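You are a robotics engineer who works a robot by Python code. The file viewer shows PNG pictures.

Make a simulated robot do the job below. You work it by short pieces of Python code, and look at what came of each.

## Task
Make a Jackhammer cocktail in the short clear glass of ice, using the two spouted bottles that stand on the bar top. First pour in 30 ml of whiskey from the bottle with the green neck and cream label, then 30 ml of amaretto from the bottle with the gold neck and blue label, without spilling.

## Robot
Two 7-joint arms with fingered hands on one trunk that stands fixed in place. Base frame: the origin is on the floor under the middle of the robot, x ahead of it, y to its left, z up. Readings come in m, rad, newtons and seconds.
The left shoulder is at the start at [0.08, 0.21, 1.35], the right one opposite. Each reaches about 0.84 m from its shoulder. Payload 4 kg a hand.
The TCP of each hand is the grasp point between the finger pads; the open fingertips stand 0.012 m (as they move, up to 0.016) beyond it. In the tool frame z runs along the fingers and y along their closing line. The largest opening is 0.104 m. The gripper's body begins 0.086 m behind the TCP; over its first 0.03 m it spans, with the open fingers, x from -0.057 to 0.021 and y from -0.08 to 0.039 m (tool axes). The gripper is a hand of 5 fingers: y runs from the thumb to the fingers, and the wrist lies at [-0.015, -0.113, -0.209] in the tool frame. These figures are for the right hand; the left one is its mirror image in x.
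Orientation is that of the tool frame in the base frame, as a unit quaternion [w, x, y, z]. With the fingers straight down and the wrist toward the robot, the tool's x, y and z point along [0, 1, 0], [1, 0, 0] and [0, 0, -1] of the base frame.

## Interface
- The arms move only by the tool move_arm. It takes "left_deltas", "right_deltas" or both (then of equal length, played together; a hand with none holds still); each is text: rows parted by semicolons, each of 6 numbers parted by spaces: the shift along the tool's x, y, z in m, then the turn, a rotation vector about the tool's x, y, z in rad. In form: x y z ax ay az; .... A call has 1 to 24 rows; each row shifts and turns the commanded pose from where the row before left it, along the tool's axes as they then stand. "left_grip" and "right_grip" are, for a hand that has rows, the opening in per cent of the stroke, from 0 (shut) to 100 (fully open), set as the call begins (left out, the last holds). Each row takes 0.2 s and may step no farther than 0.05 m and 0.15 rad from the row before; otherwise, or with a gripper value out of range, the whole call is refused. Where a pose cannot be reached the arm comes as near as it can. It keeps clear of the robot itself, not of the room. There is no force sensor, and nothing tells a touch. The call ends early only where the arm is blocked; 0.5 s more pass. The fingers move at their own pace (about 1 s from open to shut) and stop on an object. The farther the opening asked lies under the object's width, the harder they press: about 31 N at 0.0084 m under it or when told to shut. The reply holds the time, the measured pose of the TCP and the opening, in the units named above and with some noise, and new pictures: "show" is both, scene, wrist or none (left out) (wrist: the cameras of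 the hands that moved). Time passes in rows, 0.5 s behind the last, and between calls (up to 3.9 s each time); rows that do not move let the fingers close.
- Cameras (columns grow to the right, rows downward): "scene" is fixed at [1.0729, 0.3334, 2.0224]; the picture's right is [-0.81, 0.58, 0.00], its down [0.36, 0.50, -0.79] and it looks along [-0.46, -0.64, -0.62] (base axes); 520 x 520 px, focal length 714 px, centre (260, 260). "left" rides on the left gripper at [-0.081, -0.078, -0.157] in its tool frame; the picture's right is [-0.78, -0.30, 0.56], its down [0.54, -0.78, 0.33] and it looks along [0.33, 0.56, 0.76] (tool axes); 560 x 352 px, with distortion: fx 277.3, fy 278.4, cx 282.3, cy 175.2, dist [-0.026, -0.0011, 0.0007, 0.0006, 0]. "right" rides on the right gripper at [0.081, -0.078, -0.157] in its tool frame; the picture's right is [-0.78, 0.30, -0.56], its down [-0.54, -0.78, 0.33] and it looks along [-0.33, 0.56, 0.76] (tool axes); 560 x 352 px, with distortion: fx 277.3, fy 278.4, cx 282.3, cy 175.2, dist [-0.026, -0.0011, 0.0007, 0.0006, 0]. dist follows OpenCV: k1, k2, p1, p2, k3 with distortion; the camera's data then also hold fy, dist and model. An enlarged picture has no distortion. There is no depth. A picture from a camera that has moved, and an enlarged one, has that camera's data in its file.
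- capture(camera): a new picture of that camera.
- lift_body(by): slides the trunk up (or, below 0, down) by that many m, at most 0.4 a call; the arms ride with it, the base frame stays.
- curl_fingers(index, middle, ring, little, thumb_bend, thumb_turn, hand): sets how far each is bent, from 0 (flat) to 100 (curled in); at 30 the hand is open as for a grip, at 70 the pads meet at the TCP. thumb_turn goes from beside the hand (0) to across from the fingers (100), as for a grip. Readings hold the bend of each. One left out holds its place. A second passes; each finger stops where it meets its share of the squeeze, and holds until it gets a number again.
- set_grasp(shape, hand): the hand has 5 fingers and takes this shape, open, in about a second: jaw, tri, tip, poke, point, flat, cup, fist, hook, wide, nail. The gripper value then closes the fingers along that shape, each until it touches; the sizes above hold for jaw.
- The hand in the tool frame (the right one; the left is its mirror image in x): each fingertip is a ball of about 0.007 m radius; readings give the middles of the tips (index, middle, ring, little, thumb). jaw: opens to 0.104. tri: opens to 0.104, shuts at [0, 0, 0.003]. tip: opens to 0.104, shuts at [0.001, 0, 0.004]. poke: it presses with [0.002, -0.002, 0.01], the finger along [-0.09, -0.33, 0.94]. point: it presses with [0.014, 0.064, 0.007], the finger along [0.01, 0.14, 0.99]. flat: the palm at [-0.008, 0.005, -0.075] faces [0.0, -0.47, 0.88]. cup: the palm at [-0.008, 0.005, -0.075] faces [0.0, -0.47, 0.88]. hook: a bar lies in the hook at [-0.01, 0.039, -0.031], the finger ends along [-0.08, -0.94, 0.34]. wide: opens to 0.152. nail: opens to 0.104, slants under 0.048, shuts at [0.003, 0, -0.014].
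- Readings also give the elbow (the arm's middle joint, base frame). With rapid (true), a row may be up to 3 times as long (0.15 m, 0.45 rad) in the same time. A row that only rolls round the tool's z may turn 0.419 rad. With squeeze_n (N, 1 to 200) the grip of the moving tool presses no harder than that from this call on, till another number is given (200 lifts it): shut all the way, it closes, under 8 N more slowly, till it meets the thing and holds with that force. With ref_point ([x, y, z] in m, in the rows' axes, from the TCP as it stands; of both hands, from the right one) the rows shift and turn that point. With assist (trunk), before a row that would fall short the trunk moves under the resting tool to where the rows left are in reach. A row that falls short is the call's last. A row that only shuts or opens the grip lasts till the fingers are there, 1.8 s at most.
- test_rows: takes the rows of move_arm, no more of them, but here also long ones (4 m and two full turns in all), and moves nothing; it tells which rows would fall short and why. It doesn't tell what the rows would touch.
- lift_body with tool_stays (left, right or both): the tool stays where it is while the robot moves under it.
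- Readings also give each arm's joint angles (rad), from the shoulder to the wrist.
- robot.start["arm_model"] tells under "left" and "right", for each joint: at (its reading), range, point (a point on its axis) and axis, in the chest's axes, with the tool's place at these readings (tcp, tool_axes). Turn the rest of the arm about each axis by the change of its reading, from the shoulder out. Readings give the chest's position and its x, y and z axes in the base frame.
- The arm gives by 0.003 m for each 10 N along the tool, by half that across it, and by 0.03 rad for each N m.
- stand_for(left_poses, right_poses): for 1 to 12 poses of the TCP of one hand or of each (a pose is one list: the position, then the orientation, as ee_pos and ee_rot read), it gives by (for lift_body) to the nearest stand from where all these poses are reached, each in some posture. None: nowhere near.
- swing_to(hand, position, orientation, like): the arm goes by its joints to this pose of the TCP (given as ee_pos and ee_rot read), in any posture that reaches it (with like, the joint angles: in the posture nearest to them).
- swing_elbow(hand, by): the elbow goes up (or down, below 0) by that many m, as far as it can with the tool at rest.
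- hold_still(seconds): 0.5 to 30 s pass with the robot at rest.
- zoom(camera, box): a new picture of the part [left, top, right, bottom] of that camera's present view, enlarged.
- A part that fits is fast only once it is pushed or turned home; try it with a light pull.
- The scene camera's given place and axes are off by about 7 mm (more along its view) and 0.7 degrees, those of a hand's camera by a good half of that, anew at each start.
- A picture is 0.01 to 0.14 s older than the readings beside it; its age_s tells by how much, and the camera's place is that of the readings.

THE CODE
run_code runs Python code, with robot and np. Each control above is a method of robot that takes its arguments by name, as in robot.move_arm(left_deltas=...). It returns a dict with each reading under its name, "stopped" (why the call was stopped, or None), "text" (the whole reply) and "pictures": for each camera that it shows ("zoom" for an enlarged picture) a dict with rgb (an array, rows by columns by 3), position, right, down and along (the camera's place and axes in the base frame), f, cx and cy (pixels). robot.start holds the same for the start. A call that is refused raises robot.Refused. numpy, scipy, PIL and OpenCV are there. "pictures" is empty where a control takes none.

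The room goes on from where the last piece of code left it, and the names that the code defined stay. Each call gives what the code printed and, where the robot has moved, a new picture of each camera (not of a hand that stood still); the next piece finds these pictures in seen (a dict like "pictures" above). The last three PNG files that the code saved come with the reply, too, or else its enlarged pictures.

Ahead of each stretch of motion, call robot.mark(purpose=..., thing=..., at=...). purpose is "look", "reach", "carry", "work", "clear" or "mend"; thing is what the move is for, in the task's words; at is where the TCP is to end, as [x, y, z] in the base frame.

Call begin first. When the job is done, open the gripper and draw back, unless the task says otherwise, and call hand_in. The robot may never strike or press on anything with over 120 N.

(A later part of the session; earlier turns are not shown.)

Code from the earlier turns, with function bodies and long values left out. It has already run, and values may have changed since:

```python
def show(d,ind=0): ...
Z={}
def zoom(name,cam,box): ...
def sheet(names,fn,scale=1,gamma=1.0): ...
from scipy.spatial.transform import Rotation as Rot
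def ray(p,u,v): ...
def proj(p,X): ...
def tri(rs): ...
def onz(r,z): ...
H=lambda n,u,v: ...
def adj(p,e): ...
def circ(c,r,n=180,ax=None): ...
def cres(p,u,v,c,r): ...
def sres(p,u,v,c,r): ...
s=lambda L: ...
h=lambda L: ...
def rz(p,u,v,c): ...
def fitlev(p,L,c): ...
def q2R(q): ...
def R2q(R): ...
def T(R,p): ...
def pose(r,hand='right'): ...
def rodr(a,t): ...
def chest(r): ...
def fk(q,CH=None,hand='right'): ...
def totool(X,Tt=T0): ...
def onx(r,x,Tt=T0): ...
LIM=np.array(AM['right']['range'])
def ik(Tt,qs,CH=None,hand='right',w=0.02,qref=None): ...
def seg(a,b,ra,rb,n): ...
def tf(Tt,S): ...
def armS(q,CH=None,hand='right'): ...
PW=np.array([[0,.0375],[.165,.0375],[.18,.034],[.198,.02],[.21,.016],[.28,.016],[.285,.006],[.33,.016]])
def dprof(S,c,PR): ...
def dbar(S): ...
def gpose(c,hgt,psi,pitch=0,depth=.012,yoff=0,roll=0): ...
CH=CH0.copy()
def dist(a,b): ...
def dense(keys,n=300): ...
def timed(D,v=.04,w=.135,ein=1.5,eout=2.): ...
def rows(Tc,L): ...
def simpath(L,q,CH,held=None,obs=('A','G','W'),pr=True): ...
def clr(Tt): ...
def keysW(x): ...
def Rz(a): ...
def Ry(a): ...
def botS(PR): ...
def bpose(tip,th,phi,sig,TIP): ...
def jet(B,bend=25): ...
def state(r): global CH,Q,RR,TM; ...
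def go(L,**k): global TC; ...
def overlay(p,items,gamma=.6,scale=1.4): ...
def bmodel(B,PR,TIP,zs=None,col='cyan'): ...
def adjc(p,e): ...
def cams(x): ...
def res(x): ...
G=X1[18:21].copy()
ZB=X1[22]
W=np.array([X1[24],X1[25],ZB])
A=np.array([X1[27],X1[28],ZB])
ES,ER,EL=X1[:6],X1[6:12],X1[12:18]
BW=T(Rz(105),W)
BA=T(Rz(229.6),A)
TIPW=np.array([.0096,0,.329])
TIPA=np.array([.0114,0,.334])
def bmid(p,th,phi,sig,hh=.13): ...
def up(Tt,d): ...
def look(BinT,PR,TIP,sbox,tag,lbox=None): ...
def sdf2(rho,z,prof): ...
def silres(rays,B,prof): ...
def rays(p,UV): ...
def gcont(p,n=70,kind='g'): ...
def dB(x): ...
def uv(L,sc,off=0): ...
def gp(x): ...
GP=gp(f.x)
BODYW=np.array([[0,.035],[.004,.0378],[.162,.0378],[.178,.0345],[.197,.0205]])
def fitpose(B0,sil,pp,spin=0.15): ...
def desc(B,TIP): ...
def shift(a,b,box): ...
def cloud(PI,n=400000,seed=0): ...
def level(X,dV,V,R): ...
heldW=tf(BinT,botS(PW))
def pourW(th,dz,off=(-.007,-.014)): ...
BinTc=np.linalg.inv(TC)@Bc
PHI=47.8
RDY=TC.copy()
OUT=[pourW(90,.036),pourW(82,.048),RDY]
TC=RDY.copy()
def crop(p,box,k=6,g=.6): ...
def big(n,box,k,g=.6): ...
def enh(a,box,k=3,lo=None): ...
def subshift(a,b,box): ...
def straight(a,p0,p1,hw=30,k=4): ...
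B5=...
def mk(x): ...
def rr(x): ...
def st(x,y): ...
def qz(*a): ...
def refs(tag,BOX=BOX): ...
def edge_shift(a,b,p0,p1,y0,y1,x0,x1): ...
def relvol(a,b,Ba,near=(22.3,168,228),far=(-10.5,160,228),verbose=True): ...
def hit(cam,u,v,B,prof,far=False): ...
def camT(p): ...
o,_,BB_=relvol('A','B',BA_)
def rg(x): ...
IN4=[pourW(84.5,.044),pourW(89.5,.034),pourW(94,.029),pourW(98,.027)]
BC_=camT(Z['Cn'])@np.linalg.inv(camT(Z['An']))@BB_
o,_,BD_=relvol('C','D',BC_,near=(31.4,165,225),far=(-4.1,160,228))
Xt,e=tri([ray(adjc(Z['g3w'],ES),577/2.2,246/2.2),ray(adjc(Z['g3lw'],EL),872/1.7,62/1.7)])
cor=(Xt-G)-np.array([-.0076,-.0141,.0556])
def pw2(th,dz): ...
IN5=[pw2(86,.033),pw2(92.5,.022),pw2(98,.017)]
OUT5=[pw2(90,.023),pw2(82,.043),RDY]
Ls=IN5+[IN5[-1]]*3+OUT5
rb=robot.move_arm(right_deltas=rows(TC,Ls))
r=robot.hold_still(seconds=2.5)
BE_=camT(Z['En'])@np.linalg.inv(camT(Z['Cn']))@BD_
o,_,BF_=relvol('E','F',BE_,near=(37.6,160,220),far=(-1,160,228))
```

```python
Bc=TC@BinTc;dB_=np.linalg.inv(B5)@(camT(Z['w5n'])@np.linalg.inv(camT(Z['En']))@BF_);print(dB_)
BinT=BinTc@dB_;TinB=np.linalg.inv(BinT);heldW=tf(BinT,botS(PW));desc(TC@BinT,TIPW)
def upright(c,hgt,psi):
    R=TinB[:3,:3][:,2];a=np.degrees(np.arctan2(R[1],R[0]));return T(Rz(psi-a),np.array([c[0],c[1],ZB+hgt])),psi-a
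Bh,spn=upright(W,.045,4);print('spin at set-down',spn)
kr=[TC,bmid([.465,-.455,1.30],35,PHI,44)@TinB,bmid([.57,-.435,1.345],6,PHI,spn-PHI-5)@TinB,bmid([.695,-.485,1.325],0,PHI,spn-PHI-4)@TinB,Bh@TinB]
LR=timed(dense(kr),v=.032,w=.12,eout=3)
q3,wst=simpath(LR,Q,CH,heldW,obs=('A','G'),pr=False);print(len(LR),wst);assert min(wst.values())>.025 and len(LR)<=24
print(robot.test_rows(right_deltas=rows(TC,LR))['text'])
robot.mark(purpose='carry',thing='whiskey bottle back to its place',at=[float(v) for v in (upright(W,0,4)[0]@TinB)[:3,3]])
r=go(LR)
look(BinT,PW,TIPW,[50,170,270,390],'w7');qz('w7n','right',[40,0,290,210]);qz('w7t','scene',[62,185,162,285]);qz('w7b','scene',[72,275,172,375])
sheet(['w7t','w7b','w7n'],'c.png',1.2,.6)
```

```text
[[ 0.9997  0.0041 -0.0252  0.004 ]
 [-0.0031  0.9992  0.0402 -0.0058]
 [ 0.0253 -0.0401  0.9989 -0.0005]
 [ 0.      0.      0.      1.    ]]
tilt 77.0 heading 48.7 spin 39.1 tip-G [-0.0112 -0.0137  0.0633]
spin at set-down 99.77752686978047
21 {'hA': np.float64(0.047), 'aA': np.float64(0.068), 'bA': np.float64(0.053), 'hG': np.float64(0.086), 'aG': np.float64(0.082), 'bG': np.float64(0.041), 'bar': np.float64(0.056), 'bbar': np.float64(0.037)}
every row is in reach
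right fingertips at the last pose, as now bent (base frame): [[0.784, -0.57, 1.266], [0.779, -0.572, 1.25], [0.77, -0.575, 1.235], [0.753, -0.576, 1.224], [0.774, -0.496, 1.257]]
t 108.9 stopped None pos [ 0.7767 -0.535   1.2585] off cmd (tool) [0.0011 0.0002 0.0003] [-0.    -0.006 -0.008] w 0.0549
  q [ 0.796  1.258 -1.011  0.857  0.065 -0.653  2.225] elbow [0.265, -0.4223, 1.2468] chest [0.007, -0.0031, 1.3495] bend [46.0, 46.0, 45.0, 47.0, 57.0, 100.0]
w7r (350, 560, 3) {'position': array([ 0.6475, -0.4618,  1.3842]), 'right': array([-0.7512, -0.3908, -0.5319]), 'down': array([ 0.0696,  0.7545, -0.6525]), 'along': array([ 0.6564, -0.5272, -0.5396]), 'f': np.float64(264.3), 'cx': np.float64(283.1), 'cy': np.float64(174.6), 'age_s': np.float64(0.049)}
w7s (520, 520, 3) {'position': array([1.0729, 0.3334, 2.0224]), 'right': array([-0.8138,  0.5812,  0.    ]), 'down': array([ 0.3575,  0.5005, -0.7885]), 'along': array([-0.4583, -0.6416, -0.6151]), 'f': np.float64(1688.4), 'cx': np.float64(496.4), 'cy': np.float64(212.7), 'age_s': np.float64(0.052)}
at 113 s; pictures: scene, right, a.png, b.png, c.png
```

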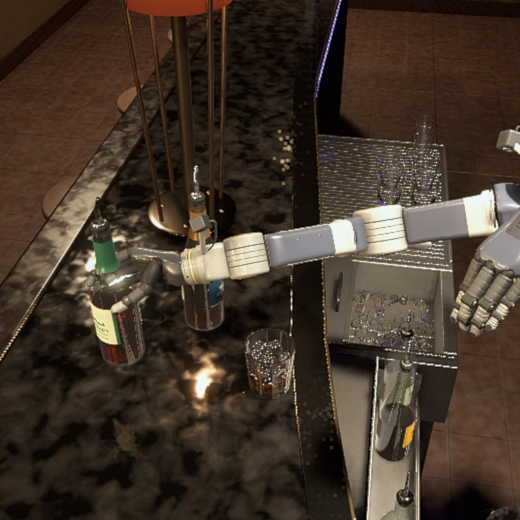

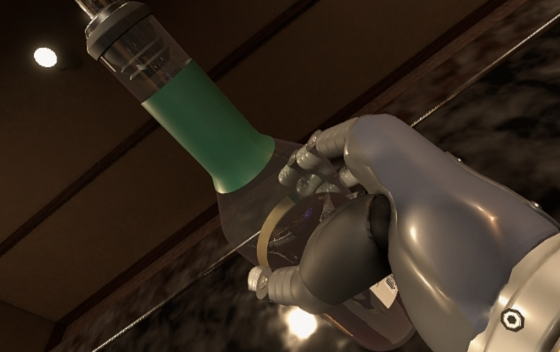

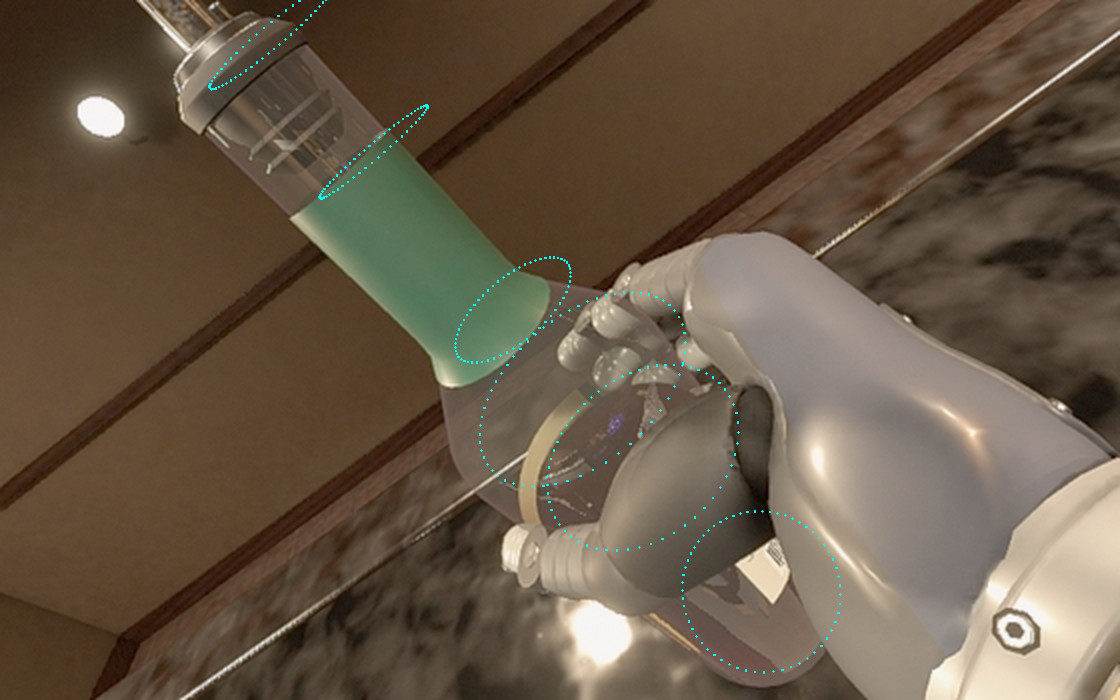

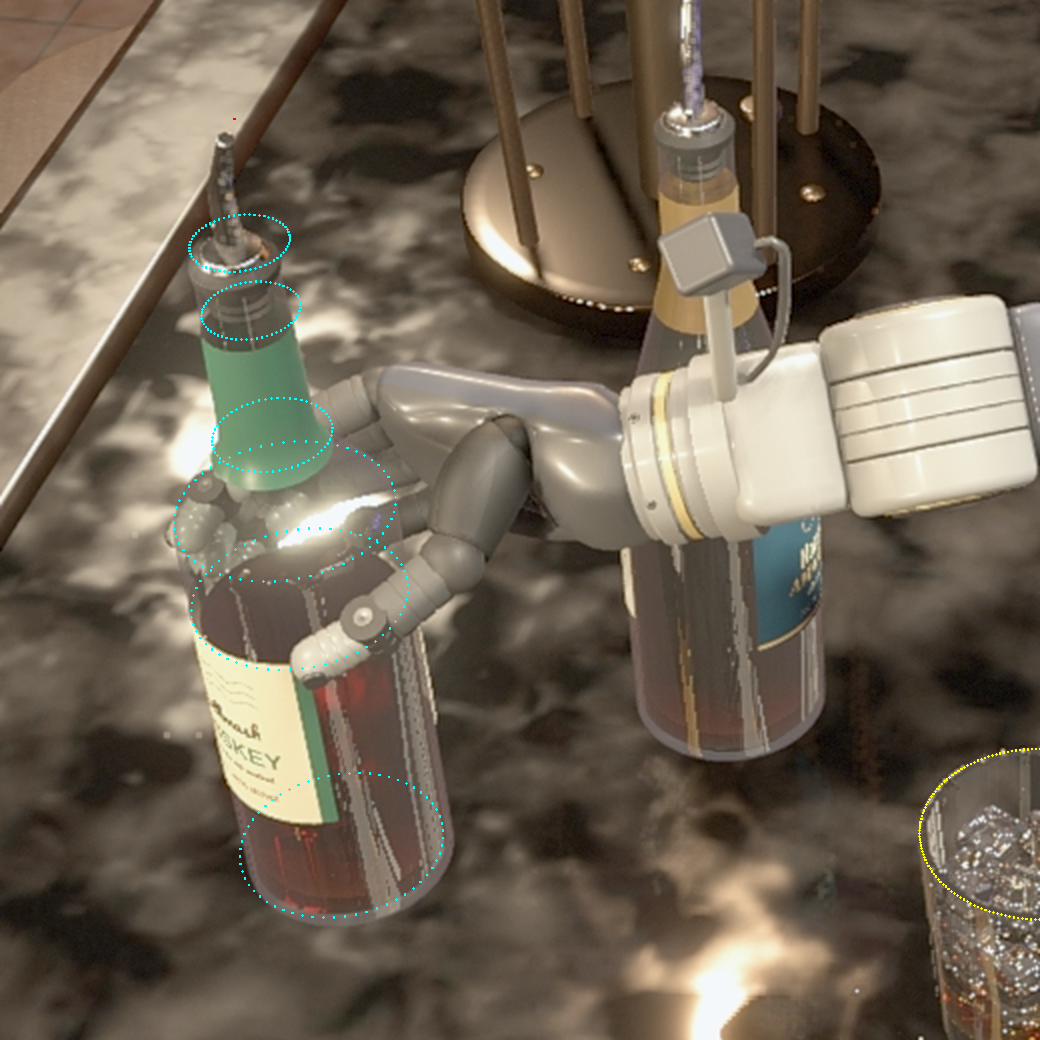

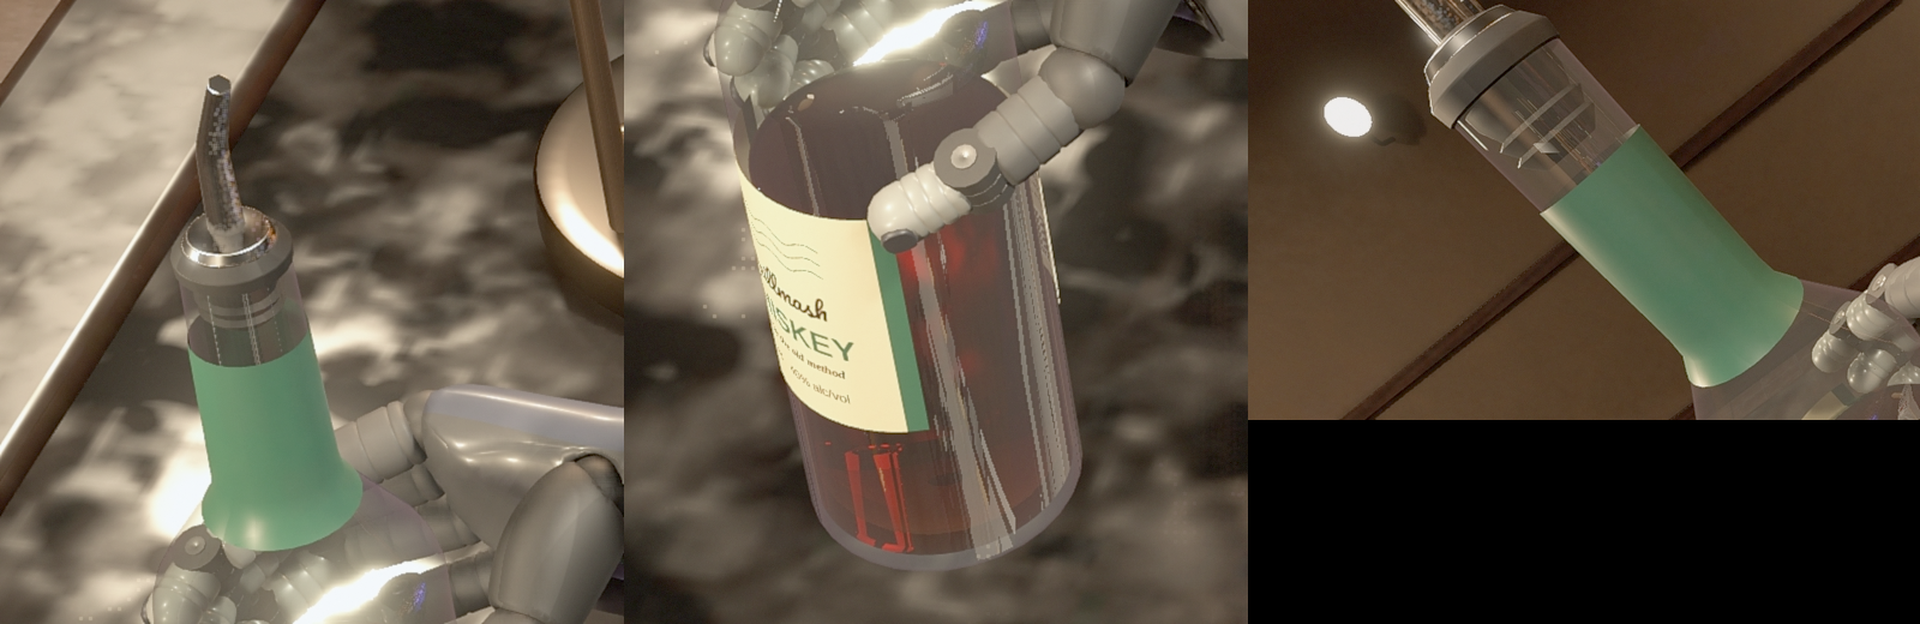

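```python
ER0=ER.copy();Rc3=camT(Z['r3n'])[:3,:3];ER=ER0.copy();ER[:3]-=Rc3.T@(BW[:3,:3]@np.array([.0002,.0042,-.0011]));print(ER)
Bn=fitpose(TM@BinT,[('w7n','r',uv([(1639,126),(1540,212),(1590,172),(1690,181),(1740,236),(1775,270),(1803,292),(1785,335),(1745,371),(1703,387),(1600,272),(1650,320),(1681,352)],1.2,1248),GP,.0005),
 ('w7t','s',uv([(188,350),(196,420),(206,490),(202,518),(270,551),(363,492),(338,455),(313,335)],1.2),GP,.0007),
 ('w7b','s',uv([(735,140),(790,400),(812,500),(850,550),(930,572),(1020,548),(1080,470),(1066,350),(1017,50)],1.2,624),BODYW,.0007)],
 [('w7t','s',(218/1.2,85/1.2),TIPW,.001),('w7t','s',(231/1.2,238/1.2),np.array([0,0,.282]),.0015)])
desc(Bn,TIPW);print('base',Bn[:3,3]-W,'axis',Bn[:3,2])
sheet([overlay(adjc(Z['w7s'],ES),bmodel(Bn,PW,TIPW)),overlay(adjc(Z['w7r'],ER),bmodel(Bn,PW,TIPW))],'a.png')
```

```text
[-0.0043  0.0012  0.001  -0.0026  0.0003  0.0094]
fit [ 0.008  -0.0054  0.0028  0.0209 -0.0041 -0.0409] rms 0.84 max 2.7
tilt 1.6 heading 14.9 spin 82.6 tip-G [ 0.1969 -0.1621  0.2823]
base [0.0007 0.0077 0.0489] axis [0.027  0.0072 0.9996]
at 113 s; pictures: a.png
```

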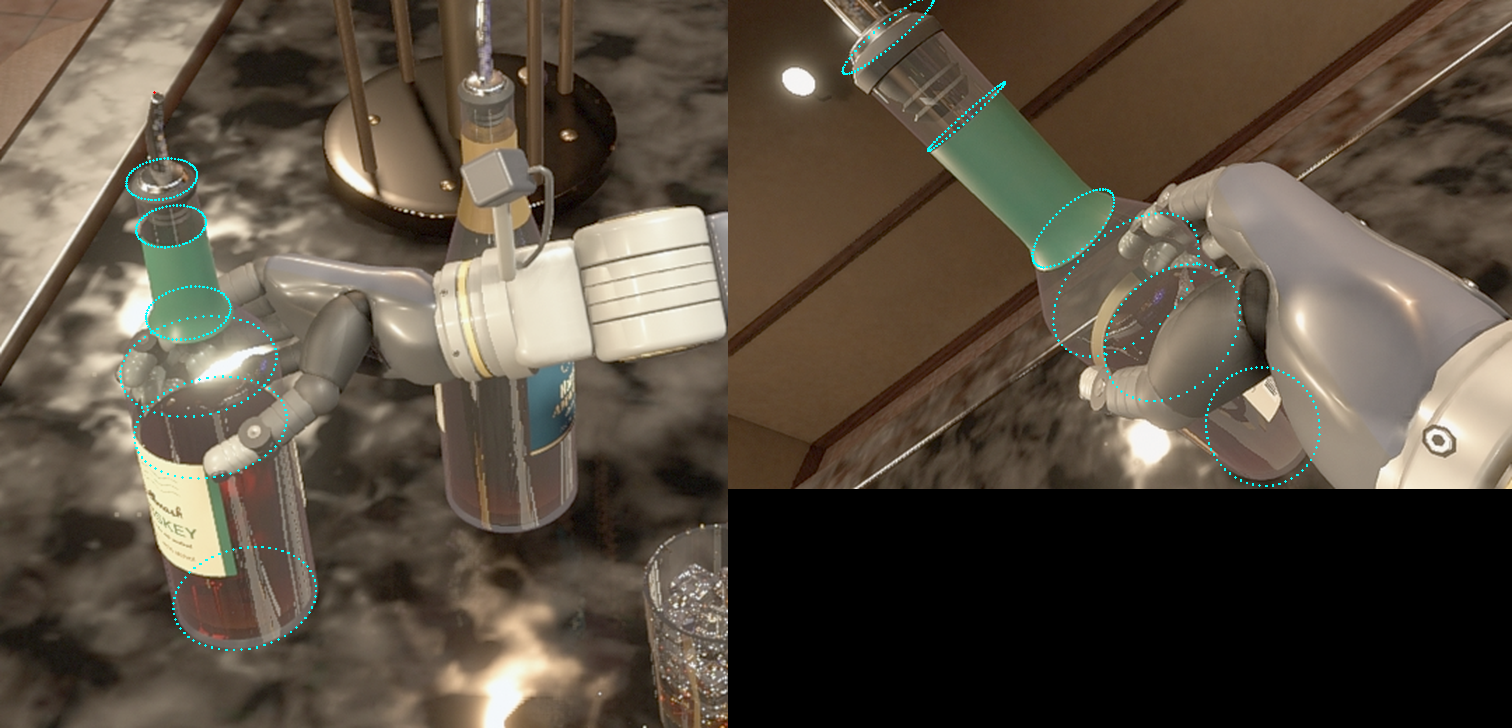

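```python
BinT=np.linalg.inv(TC)@Bn;TinB=np.linalg.inv(BinT);heldW=tf(BinT,botS(PW))
Bd=T(Rz(100),W+[0,0,-.001])
L=timed(dense([TC,up(Bd,[0,0,.014])@TinB,Bd@TinB]),v=.013,w=.05,eout=3.5)
q3,wst=simpath(L,Q,CH,heldW,obs=('A','G'),pr=False);print(len(L),wst);assert min(v for k,v in wst.items() if k!='bbar')>.015
r=go(L)
BW2=T(Rz(100),W)
qz('w8s','scene',[70,205,250,385]);qz('w8b','scene',[72,295,167,390]);qz('w8r','right',[0,0,560,352])
sheet([overlay(adjc(Z['w8s'],ES),bmodel(BW2,PW,TIPW),scale=1.6),overlay(adjc(Z['w8b'],ES),bmodel(BW2,PW,TIPW,zs=[.003]),scale=1.6)],'a.png')
print('shift of bottle in hand',subshift(Z['w7r']['rgb'],Z['w8r']['rgb'],(80,5,280,200)))
```

```text
7 {'hA': np.float64(0.025), 'aA': np.float64(0.04), 'bA': np.float64(0.111), 'hG': np.float64(0.059), 'aG': np.float64(0.037), 'bG': np.float64(0.178), 'bar': np.float64(0.089), 'bbar': np.float64(-0.008)}
t 119.4 stopped None pos [ 0.7716 -0.5411  1.2116] off cmd (tool) [ 0.0034 -0.0015 -0.0011] [-0.002  0.003 -0.003] w 0.0549
  q [ 0.817  1.159 -1.     0.813 -0.035 -0.49   2.29 ] elbow [0.2533, -0.4211, 1.2209] chest [0.0056, -0.0032, 1.35] bend [46.0, 46.0, 44.0, 47.0, 55.0, 100.0]
shift of bottle in hand (array([ 1.6779, -4.3964]), 0.867)
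at 121 s; pictures: scene, right, a.png
```

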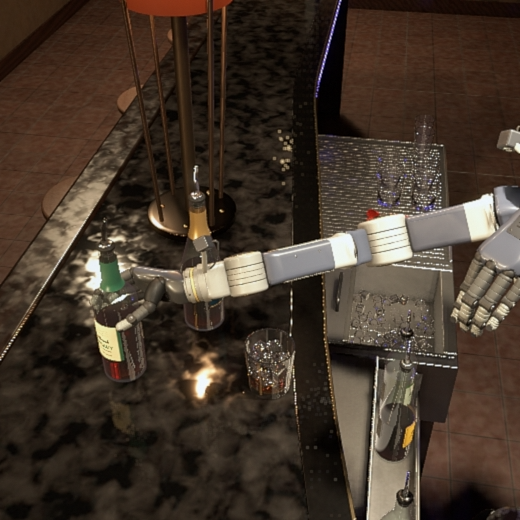

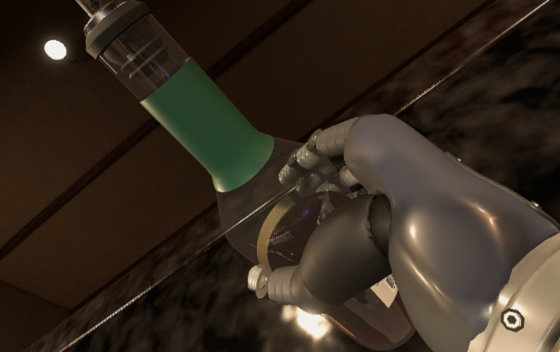

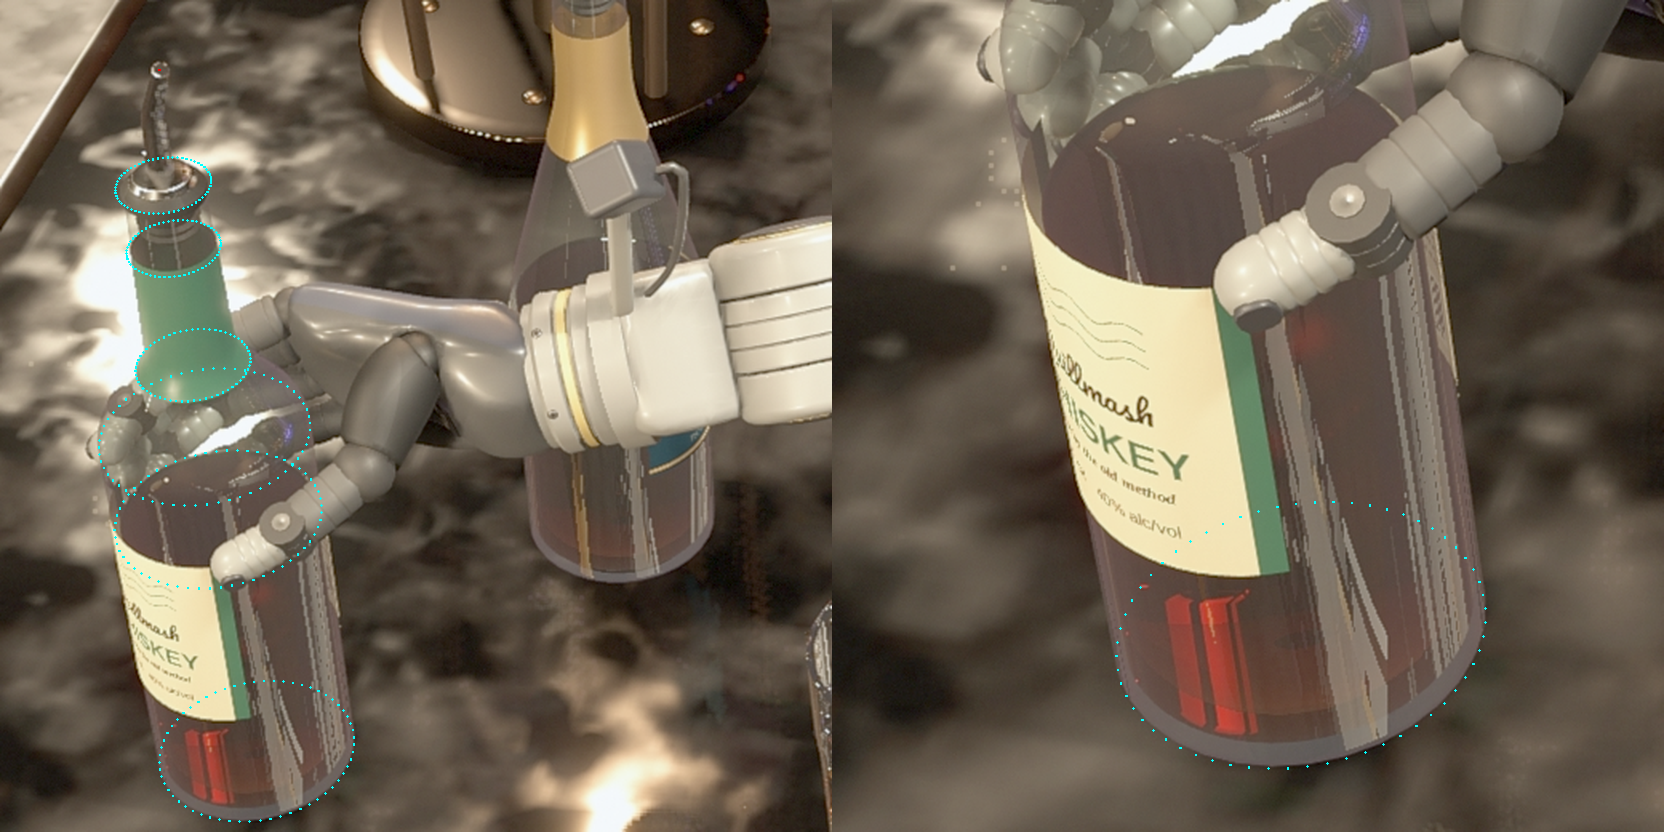

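```python
a,b=Z['sw_bot']['rgb'],Z['w8b']['rgb']
for nm,bx in(('label text',(160,235,235,345)),('label low corner',(255,335,305,375)),('base',(200,445,340,490)),('label top',(135,140,215,185))): print(nm,subshift(a,b,bx))
sheet([enh(a,(100,0,400,220),3,(10,150)),enh(b,(100,0,400,220),3,(10,150))],'a.png')
c=adjc(Z['sw_bot'],ES)
for z in(.1364,.1364-.0078):
    P=proj(c,circ(W+[0,0,z],.035,360));print(z,P[P[:,1].argmin()],P[P[:,1].argmax()],P[:,0].min(),P[:,0].max())
qz('w8l','right',[240,165,390,259]);sheet(['w1r','w8l'],'b.png',1.5,.55)
```

```text
label text (array([-8.3969, -4.2185]), 0.666)
label low corner (array([-10.4501,  -0.1697]), 0.974)
base (array([-0.0982, -1.0026]), 0.971)
label top (array([ 0.2957, -1.0408]), 0.981)
0.1364 [260.6267  18.5405] [225.3279 170.9654] 127.93436742618314 358.00058771740123
0.1286 [263.6119  37.2018] [228.5957 189.883 ] 131.52699382778462 360.66063150813363
at 125 s; pictures: a.png, b.png
```

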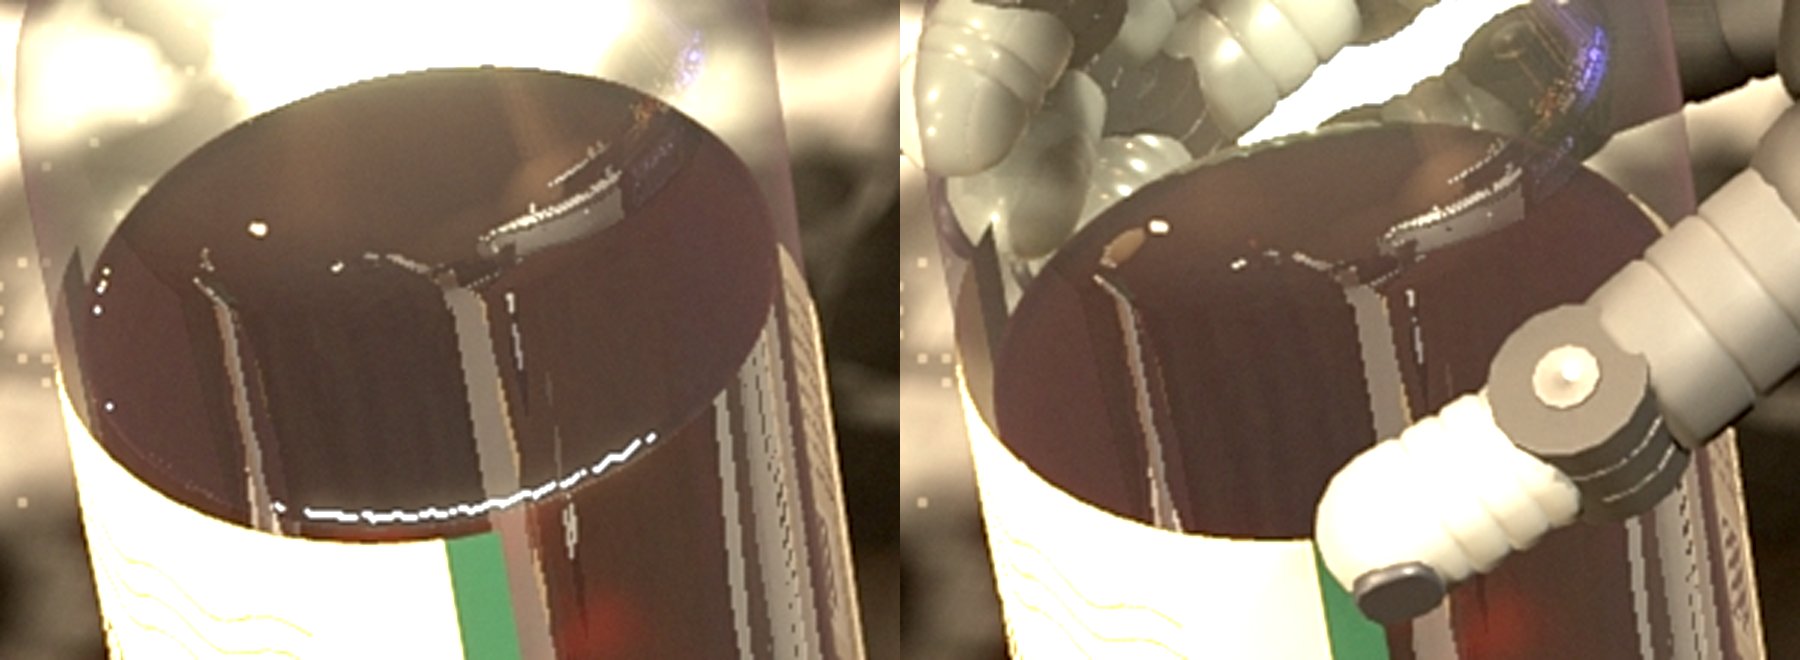

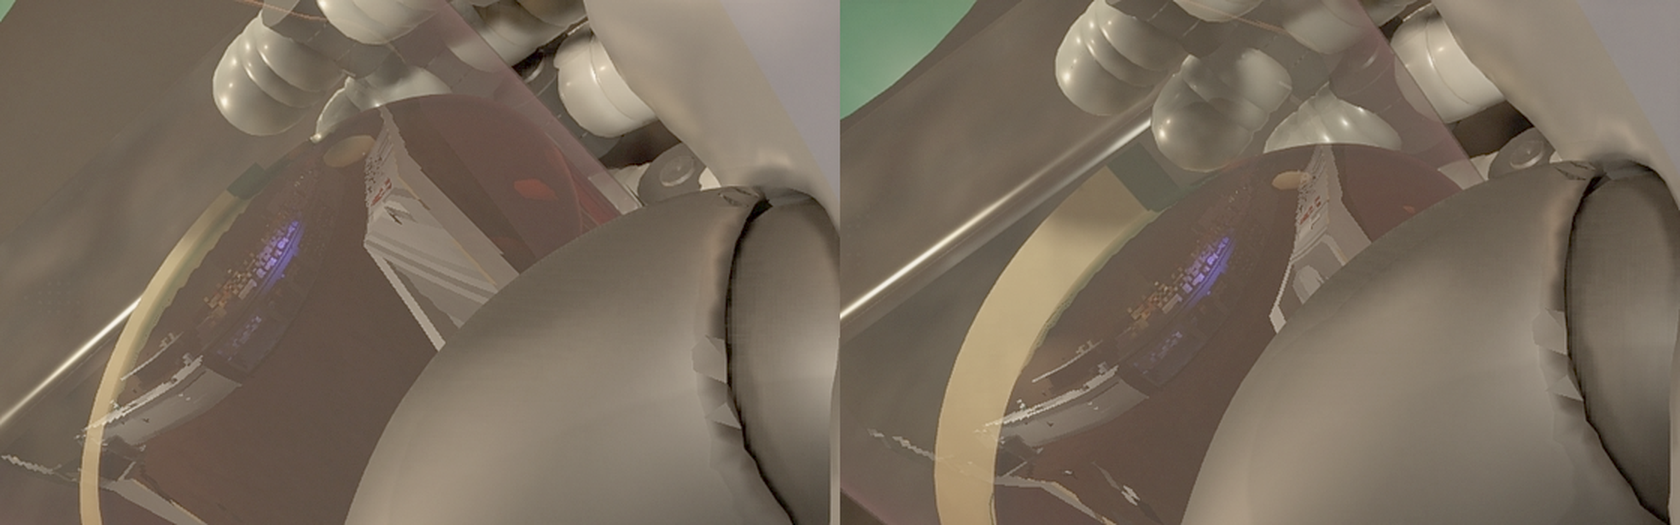

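```python
def ikf(Tt,q,CH,it=25):
    q=q.copy();lo,hi=LIM[:,0]+.01,LIM[:,1]-.01
    for _ in range(it):
        M,P,Ax=fk(q,CH);e=np.r_[Tt[:3,3]-M[:3,3],.2*Rot.from_matrix(Tt[:3,:3]@M[:3,:3].T).as_rotvec()]
        if np.linalg.norm(e)<2e-4: break
        J=np.r_[np.cross(Ax,M[:3,3]-P).T,.2*Ax.T];free=np.ones(7,bool)
        for k in range(3):
            Jf=J*free;dq=Jf.T@np.linalg.solve(Jf@Jf.T+1e-5*np.eye(6),e);bad=((q>=hi)&(dq>0))|((q<=lo)&(dq<0))
            if not bad.any(): break
            free&=~bad
        dq*=min(1,.3/abs(dq).max());q=np.clip(q+dq,lo,hi)
    return q,np.linalg.norm(e)
def follow(L,q,CH):
    Qs=[];E=[]
    for Tt in L: q,e=ikf(Tt,q,CH);Qs.append(q);E.append(e)
    return np.array(Qs),max(E)
def marg(Qs): return np.minimum(Qs-LIM[:,0],LIM[:,1]-Qs).min(0)
CHu=CH.copy();CHu[2,3]+=.11
def pathA(psi,pitch,phi,sig):
    TG=gpose(A,.113,psi,pitch,depth=.017,yoff=.002);TinB=np.linalg.inv(BA)@TG
    reach=[TC,gpose(W,.23,-25,15,depth=-.06),gpose([.55,-.425],.22,-25,12,depth=0),gpose(A,.15,psi,pitch,depth=-.09,yoff=-.02),TG]
    tot=229.6-360;pr=lambda th,dz:bpose(G+[-.012*np.cos(np.radians(phi)),-.012*np.sin(np.radians(phi)),dz],th,phi,sig,TIPA)@TinB
    mid=G[:2]-.2*np.array([np.cos(np.radians(phi)),np.sin(np.radians(phi))])
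    carry=[up(TG,[0,0,.11]),bmid([.53,-.40,1.33],5,phi,(tot-phi)*.5+sig*.5,.11)@TinB,bmid([mid[0],mid[1]-.04,1.29],35,phi,sig,.11)@TinB,pr(78,.06),pr(88,.025),pr(100,.02)]
    return TG,TinB,reach,carry
for psi in(-30,-15,0):
    TG,TinB_,reach,_=pathA(psi,5,-60,-40);Qr,e=follow(dense(reach,40),Q,CH);print('psi',psi,'err %.4f'%e,Qr[-1].round(2),marg(Qr).round(2),fk(Qr[-1],CH)[1][3].round(2))
    for phi in(-20,-40,-60,-80):
        for sig in(-60,-45,-30):
            _,_,_,carry=pathA(psi,5,phi,sig);Qc,e=follow(dense(carry,40),Qr[-1],CHu);P=fk(Qc[-1],CHu)[1]
            print('   ',phi,sig,'err %.3f'%e,Qc[-1].round(2),'marg',marg(Qc).round(2),'step',abs(np.diff(Qc,axis=0)).max().round(2),P[3].round(2),P[5].round(2))
```

```text
psi -30 err 0.0002 [ 1.09  0.82 -1.2   1.36 -0.7  -1.25  2.94] [0.43 0.91 1.24 0.61 2.14 0.2  0.06] [ 0.16 -0.41  1.14]
    -20 -60 err 0.002 [ 1.25  1.92 -1.85  1.9   2.06 -1.32  2.35] marg [0.01 0.25 0.55 0.07 0.8  0.69 0.01] step 0.34 [ 0.15 -0.48  1.57] [ 0.38 -0.32  1.45]
    -20 -45 err 0.024 [ 1.35  2.03 -2.04  1.89  2.39 -1.06  1.97] marg [0.01 0.01 0.2  0.21 0.47 0.75 0.01] step 0.41 [ 0.12 -0.47  1.6 ] [ 0.36 -0.37  1.44]
    -20 -30 err 0.106 [ 1.28  2.15 -2.56  2.29  1.28  0.1   2.99] marg [0.01 0.01 0.01 0.28 1.38 0.75 0.01] step 1.15 [ 0.14 -0.45  1.64] [ 0.23 -0.33  1.37]
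    -40 -60 err 0.000 [-0.77  1.37  1.44  1.87 -1.45 -2.    1.14] marg [0.69 0.79 1.11 0.15 1.41 0.01 0.06] step 0.48 [0.28 0.01 1.4 ] [ 0.4  -0.26  1.45]
    -40 -45 err 0.000 [ 1.13  0.83 -1.05  1.97  1.31 -2.    2.85] marg [0.19 1.34 0.86 0.07 1.55 0.01 0.06] step 0.14 [ 0.16 -0.41  1.25] [ 0.36 -0.3   1.44]
    -40 -30 err 0.000 [ 1.51  1.44 -1.7   2.04  1.85 -1.06  2.65] marg [0.01 0.72 0.6  0.12 1.01 0.75 0.06] step 0.21 [ 0.08 -0.51  1.42] [ 0.33 -0.34  1.41]
    -60 -60 err 0.000 [-0.83  1.35  1.39  1.7  -1.25 -1.99  1.78] marg [0.77 0.82 1.17 0.56 1.61 0.01 0.06] step 0.21 [0.26 0.02 1.39] [ 0.45 -0.21  1.45]
    -60 -45 err 0.021 [ 0.64  0.57 -0.63  1.91  0.84 -2.    2.99] marg [0.76 1.34 1.24 0.37 2.02 0.01 0.01] step 0.13 [ 0.2  -0.31  1.2 ] [ 0.39 -0.25  1.42]
    -60 -30 err 0.000 [ 0.77  0.45 -0.69  2.06  0.82 -1.85  2.99] marg [0.64 1.34 1.07 0.25 2.04 0.16 0.01] step 0.25 [ 0.16 -0.3   1.18] [ 0.35 -0.26  1.41]
    -80 -60 err 0.000 [-0.73  1.24  1.19  1.44 -0.94 -1.99  2.42] marg [0.77 0.92 1.35 0.88 1.67 0.01 0.06] step 0.17 [ 0.28 -0.01  1.36] [ 0.51 -0.18  1.45]
    -80 -45 err 0.013 [-0.34  0.65  0.36  1.72  0.07 -2.    2.99] marg [0.77 1.34 1.31 0.77 2.02 0.01 0.01] step 0.14 [ 0.24 -0.15  1.21] [ 0.44 -0.19  1.43]
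    -80 -30 err 0.000 [-0.4   0.5   0.41  1.89  0.13 -1.81  2.99] marg [0.74 1.34 1.26 0.64 2.15 0.08 0.01] step 0.14 [ 0.2  -0.15  1.19] [ 0.4  -0.19  1.41]
psi -15 err 0.0002 [ 1.29  0.74 -1.19  1.48 -0.64 -0.87  2.79] [0.12 0.91 1.21 0.55 2.22 0.18 0.21] [ 0.12 -0.4   1.12]
    -20 -60 err 0.024 [ 1.34  2.03 -2.05  1.89  2.4  -1.04  1.97] marg [0.01 0.01 0.18 0.23 0.47 0.96 0.01] step 0.38 [ 0.13 -0.47  1.6 ] [ 0.36 -0.37  1.44]
    -20 -45 err 0.104 [ 1.27  2.15 -2.56  2.29  1.29  0.1   2.99] marg [0.01 0.01 0.01 0.28 1.39 1.13 0.01] step 1.15 [ 0.14 -0.44  1.64] [ 0.23 -0.33  1.37]
    -20 -30 err 0.112 [ 1.36  2.15 -2.56  2.31  1.24  0.26  2.99] marg [0.01 0.01 0.01 0.26 1.63 1.13 0.01] step 0.98 [ 0.12 -0.45  1.64] [ 0.22 -0.34  1.37]
    -40 -60 err 0.000 [ 1.12  0.81 -1.05  1.97  1.3  -2.    2.85] marg [0.14 1.35 0.86 0.07 1.56 0.01 0.15] step 0.14 [ 0.16 -0.41  1.25] [ 0.37 -0.3   1.44]
    -40 -45 err 0.000 [ 1.5   1.44 -1.71  2.04  1.85 -1.05  2.66] marg [0.01 0.72 0.6  0.12 1.02 0.96 0.08] step 0.27 [ 0.08 -0.51  1.42] [ 0.33 -0.34  1.41]
    -40 -30 err 0.247 [ 1.76  2.15 -2.05  2.23  1.67  0.34  2.99] marg [0.01 0.01 0.01 0.28 1.19 1.13 0.01] step 0.59 [ 0.02 -0.45  1.63] [ 0.24 -0.38  1.44]
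    -60 -60 err 0.020 [ 0.62  0.57 -0.62  1.91  0.83 -2.    2.99] marg [0.58 1.43 1.25 0.37 2.04 0.01 0.01] step 0.15 [ 0.2  -0.31  1.2 ] [ 0.39 -0.25  1.42]
    -60 -45 err 0.000 [ 0.77  0.45 -0.7   2.05  0.82 -1.84  2.99] marg [0.51 1.36 1.09 0.25 2.04 0.17 0.01] step 0.22 [ 0.16 -0.3   1.18] [ 0.35 -0.26  1.41]
    -60 -30 err 0.000 [ 1.37  0.34 -1.26  2.14  0.89 -1.46  2.87] marg [0.01 1.37 0.53 0.22 1.97 0.55 0.13] step 0.26 [ 0.08 -0.31  1.18] [ 0.31 -0.27  1.37]
    -80 -60 err 0.011 [-0.34  0.66  0.36  1.71  0.07 -2.    2.99] marg [0.58 1.43 1.32 0.69 2.03 0.01 0.01] step 0.17 [ 0.24 -0.15  1.21] [ 0.44 -0.18  1.43]
    -80 -45 err 0.000 [-0.4   0.5   0.41  1.88  0.13 -1.8   2.99] marg [0.56 1.43 1.27 0.59 2.17 0.09 0.01] step 0.14 [ 0.2  -0.15  1.19] [ 0.4  -0.19  1.41]
    -80 -30 err 0.000 [-0.55  0.28  0.54  2.01  0.2  -1.44  2.99] marg [0.5  1.29 1.21 0.5  2.22 0.47 0.01] step 0.24 [ 0.13 -0.17  1.17] [ 0.36 -0.19  1.37]
psi 0 err 0.0001 [ 1.32  0.59 -0.91  1.49 -0.25 -0.45  2.21] [0.01 0.91 1.23 0.53 2.33 0.17 0.43] [ 0.11 -0.37  1.09]
    -20 -60 err 0.000 [ 1.51  0.83 -1.13  1.84  1.57 -2.    2.2 ] marg [0.01 1.32 1.02 0.4  1.3  0.01 0.79] step 0.49 [ 0.08 -0.43  1.25] [ 0.34 -0.42  1.41]
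    -20 -45 err 0.111 [ 1.35  2.15 -2.56  2.31  1.25  0.26  2.99] marg [0.03 0.01 0.01 0.26 1.62 1.22 0.01] step 0.21 [ 0.12 -0.45  1.64] [ 0.22 -0.34  1.37]
    -20 -30 err 0.127 [ 1.59  1.81 -2.56  2.18  0.93  0.43  2.99] marg [0.12 0.15 0.01 0.38 1.73 0.95 0.01] step 0.39 [ 0.07 -0.5   1.55] [ 0.2  -0.36  1.31]
    -40 -60 err 0.000 [ 1.29  0.58 -1.01  2.03  1.26 -1.91  2.64] marg [0.01 0.91 1.07 0.12 1.61 0.1  0.36] step 0.24 [ 0.11 -0.37  1.2 ] [ 0.33 -0.34  1.41]
    -40 -45 err 0.247 [ 1.76  2.15 -2.06  2.23  1.67  0.34  2.99] marg [0.01 0.01 0.01 0.28 1.19 1.35 0.01] step 0.59 [ 0.02 -0.45  1.63] [ 0.24 -0.38  1.43]
    -40 -30 err 0.046 [ 1.32  1.83 -2.56  2.19  1.41  0.48  2.99] marg [0.01 0.33 0.01 0.38 1.46 1.51 0.01] step 1.12 [ 0.14 -0.49  1.55] [ 0.24 -0.33  1.32]
    -60 -60 err 0.000 [ 0.77  0.45 -0.71  2.05  0.81 -1.82  2.99] marg [0.53 1.28 1.35 0.25 2.05 0.18 0.01] step 0.11 [ 0.16 -0.3   1.18] [ 0.35 -0.26  1.41]
    -60 -45 err 0.108 [ 1.86 -0.3  -1.46  2.17  0.67 -2.    2.6 ] marg [0.01 0.54 0.92 0.22 2.15 0.01 0.38] step 0.37 [ 0.09 -0.12  1.17] [ 0.29 -0.26  1.34]
    -60 -30 err 0.000 [ 1.72  0.84 -1.94  2.14  1.07 -0.6   2.99] marg [0.01 1.32 0.37 0.3  1.79 1.3  0.01] step 0.3 [ 0.03 -0.43  1.26] [ 0.28 -0.28  1.32]
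    -80 -60 err 0.000 [-0.4   0.5   0.41  1.87  0.13 -1.79  2.99] marg [0.55 1.46 1.56 0.55 2.12 0.12 0.01] step 0.14 [ 0.2  -0.15  1.19] [ 0.4  -0.19  1.41]
    -80 -45 err 0.000 [-0.54  0.28  0.53  2.    0.2  -1.43  2.99] marg [0.51 1.3  1.47 0.48 2.26 0.5  0.01] step 0.22 [ 0.13 -0.17  1.17] [ 0.36 -0.19  1.37]
    -80 -30 err 0.000 [ 1.77 -0.13 -1.79  2.02  0.27 -0.99  2.91] marg [0.1  1.01 0.77 0.44 2.47 1.02 0.01] step 0.35 [ 0.07 -0.17  1.16] [ 0.33 -0.19  1.32]
at 125 s; pictures: none, as the robot has not moved
```

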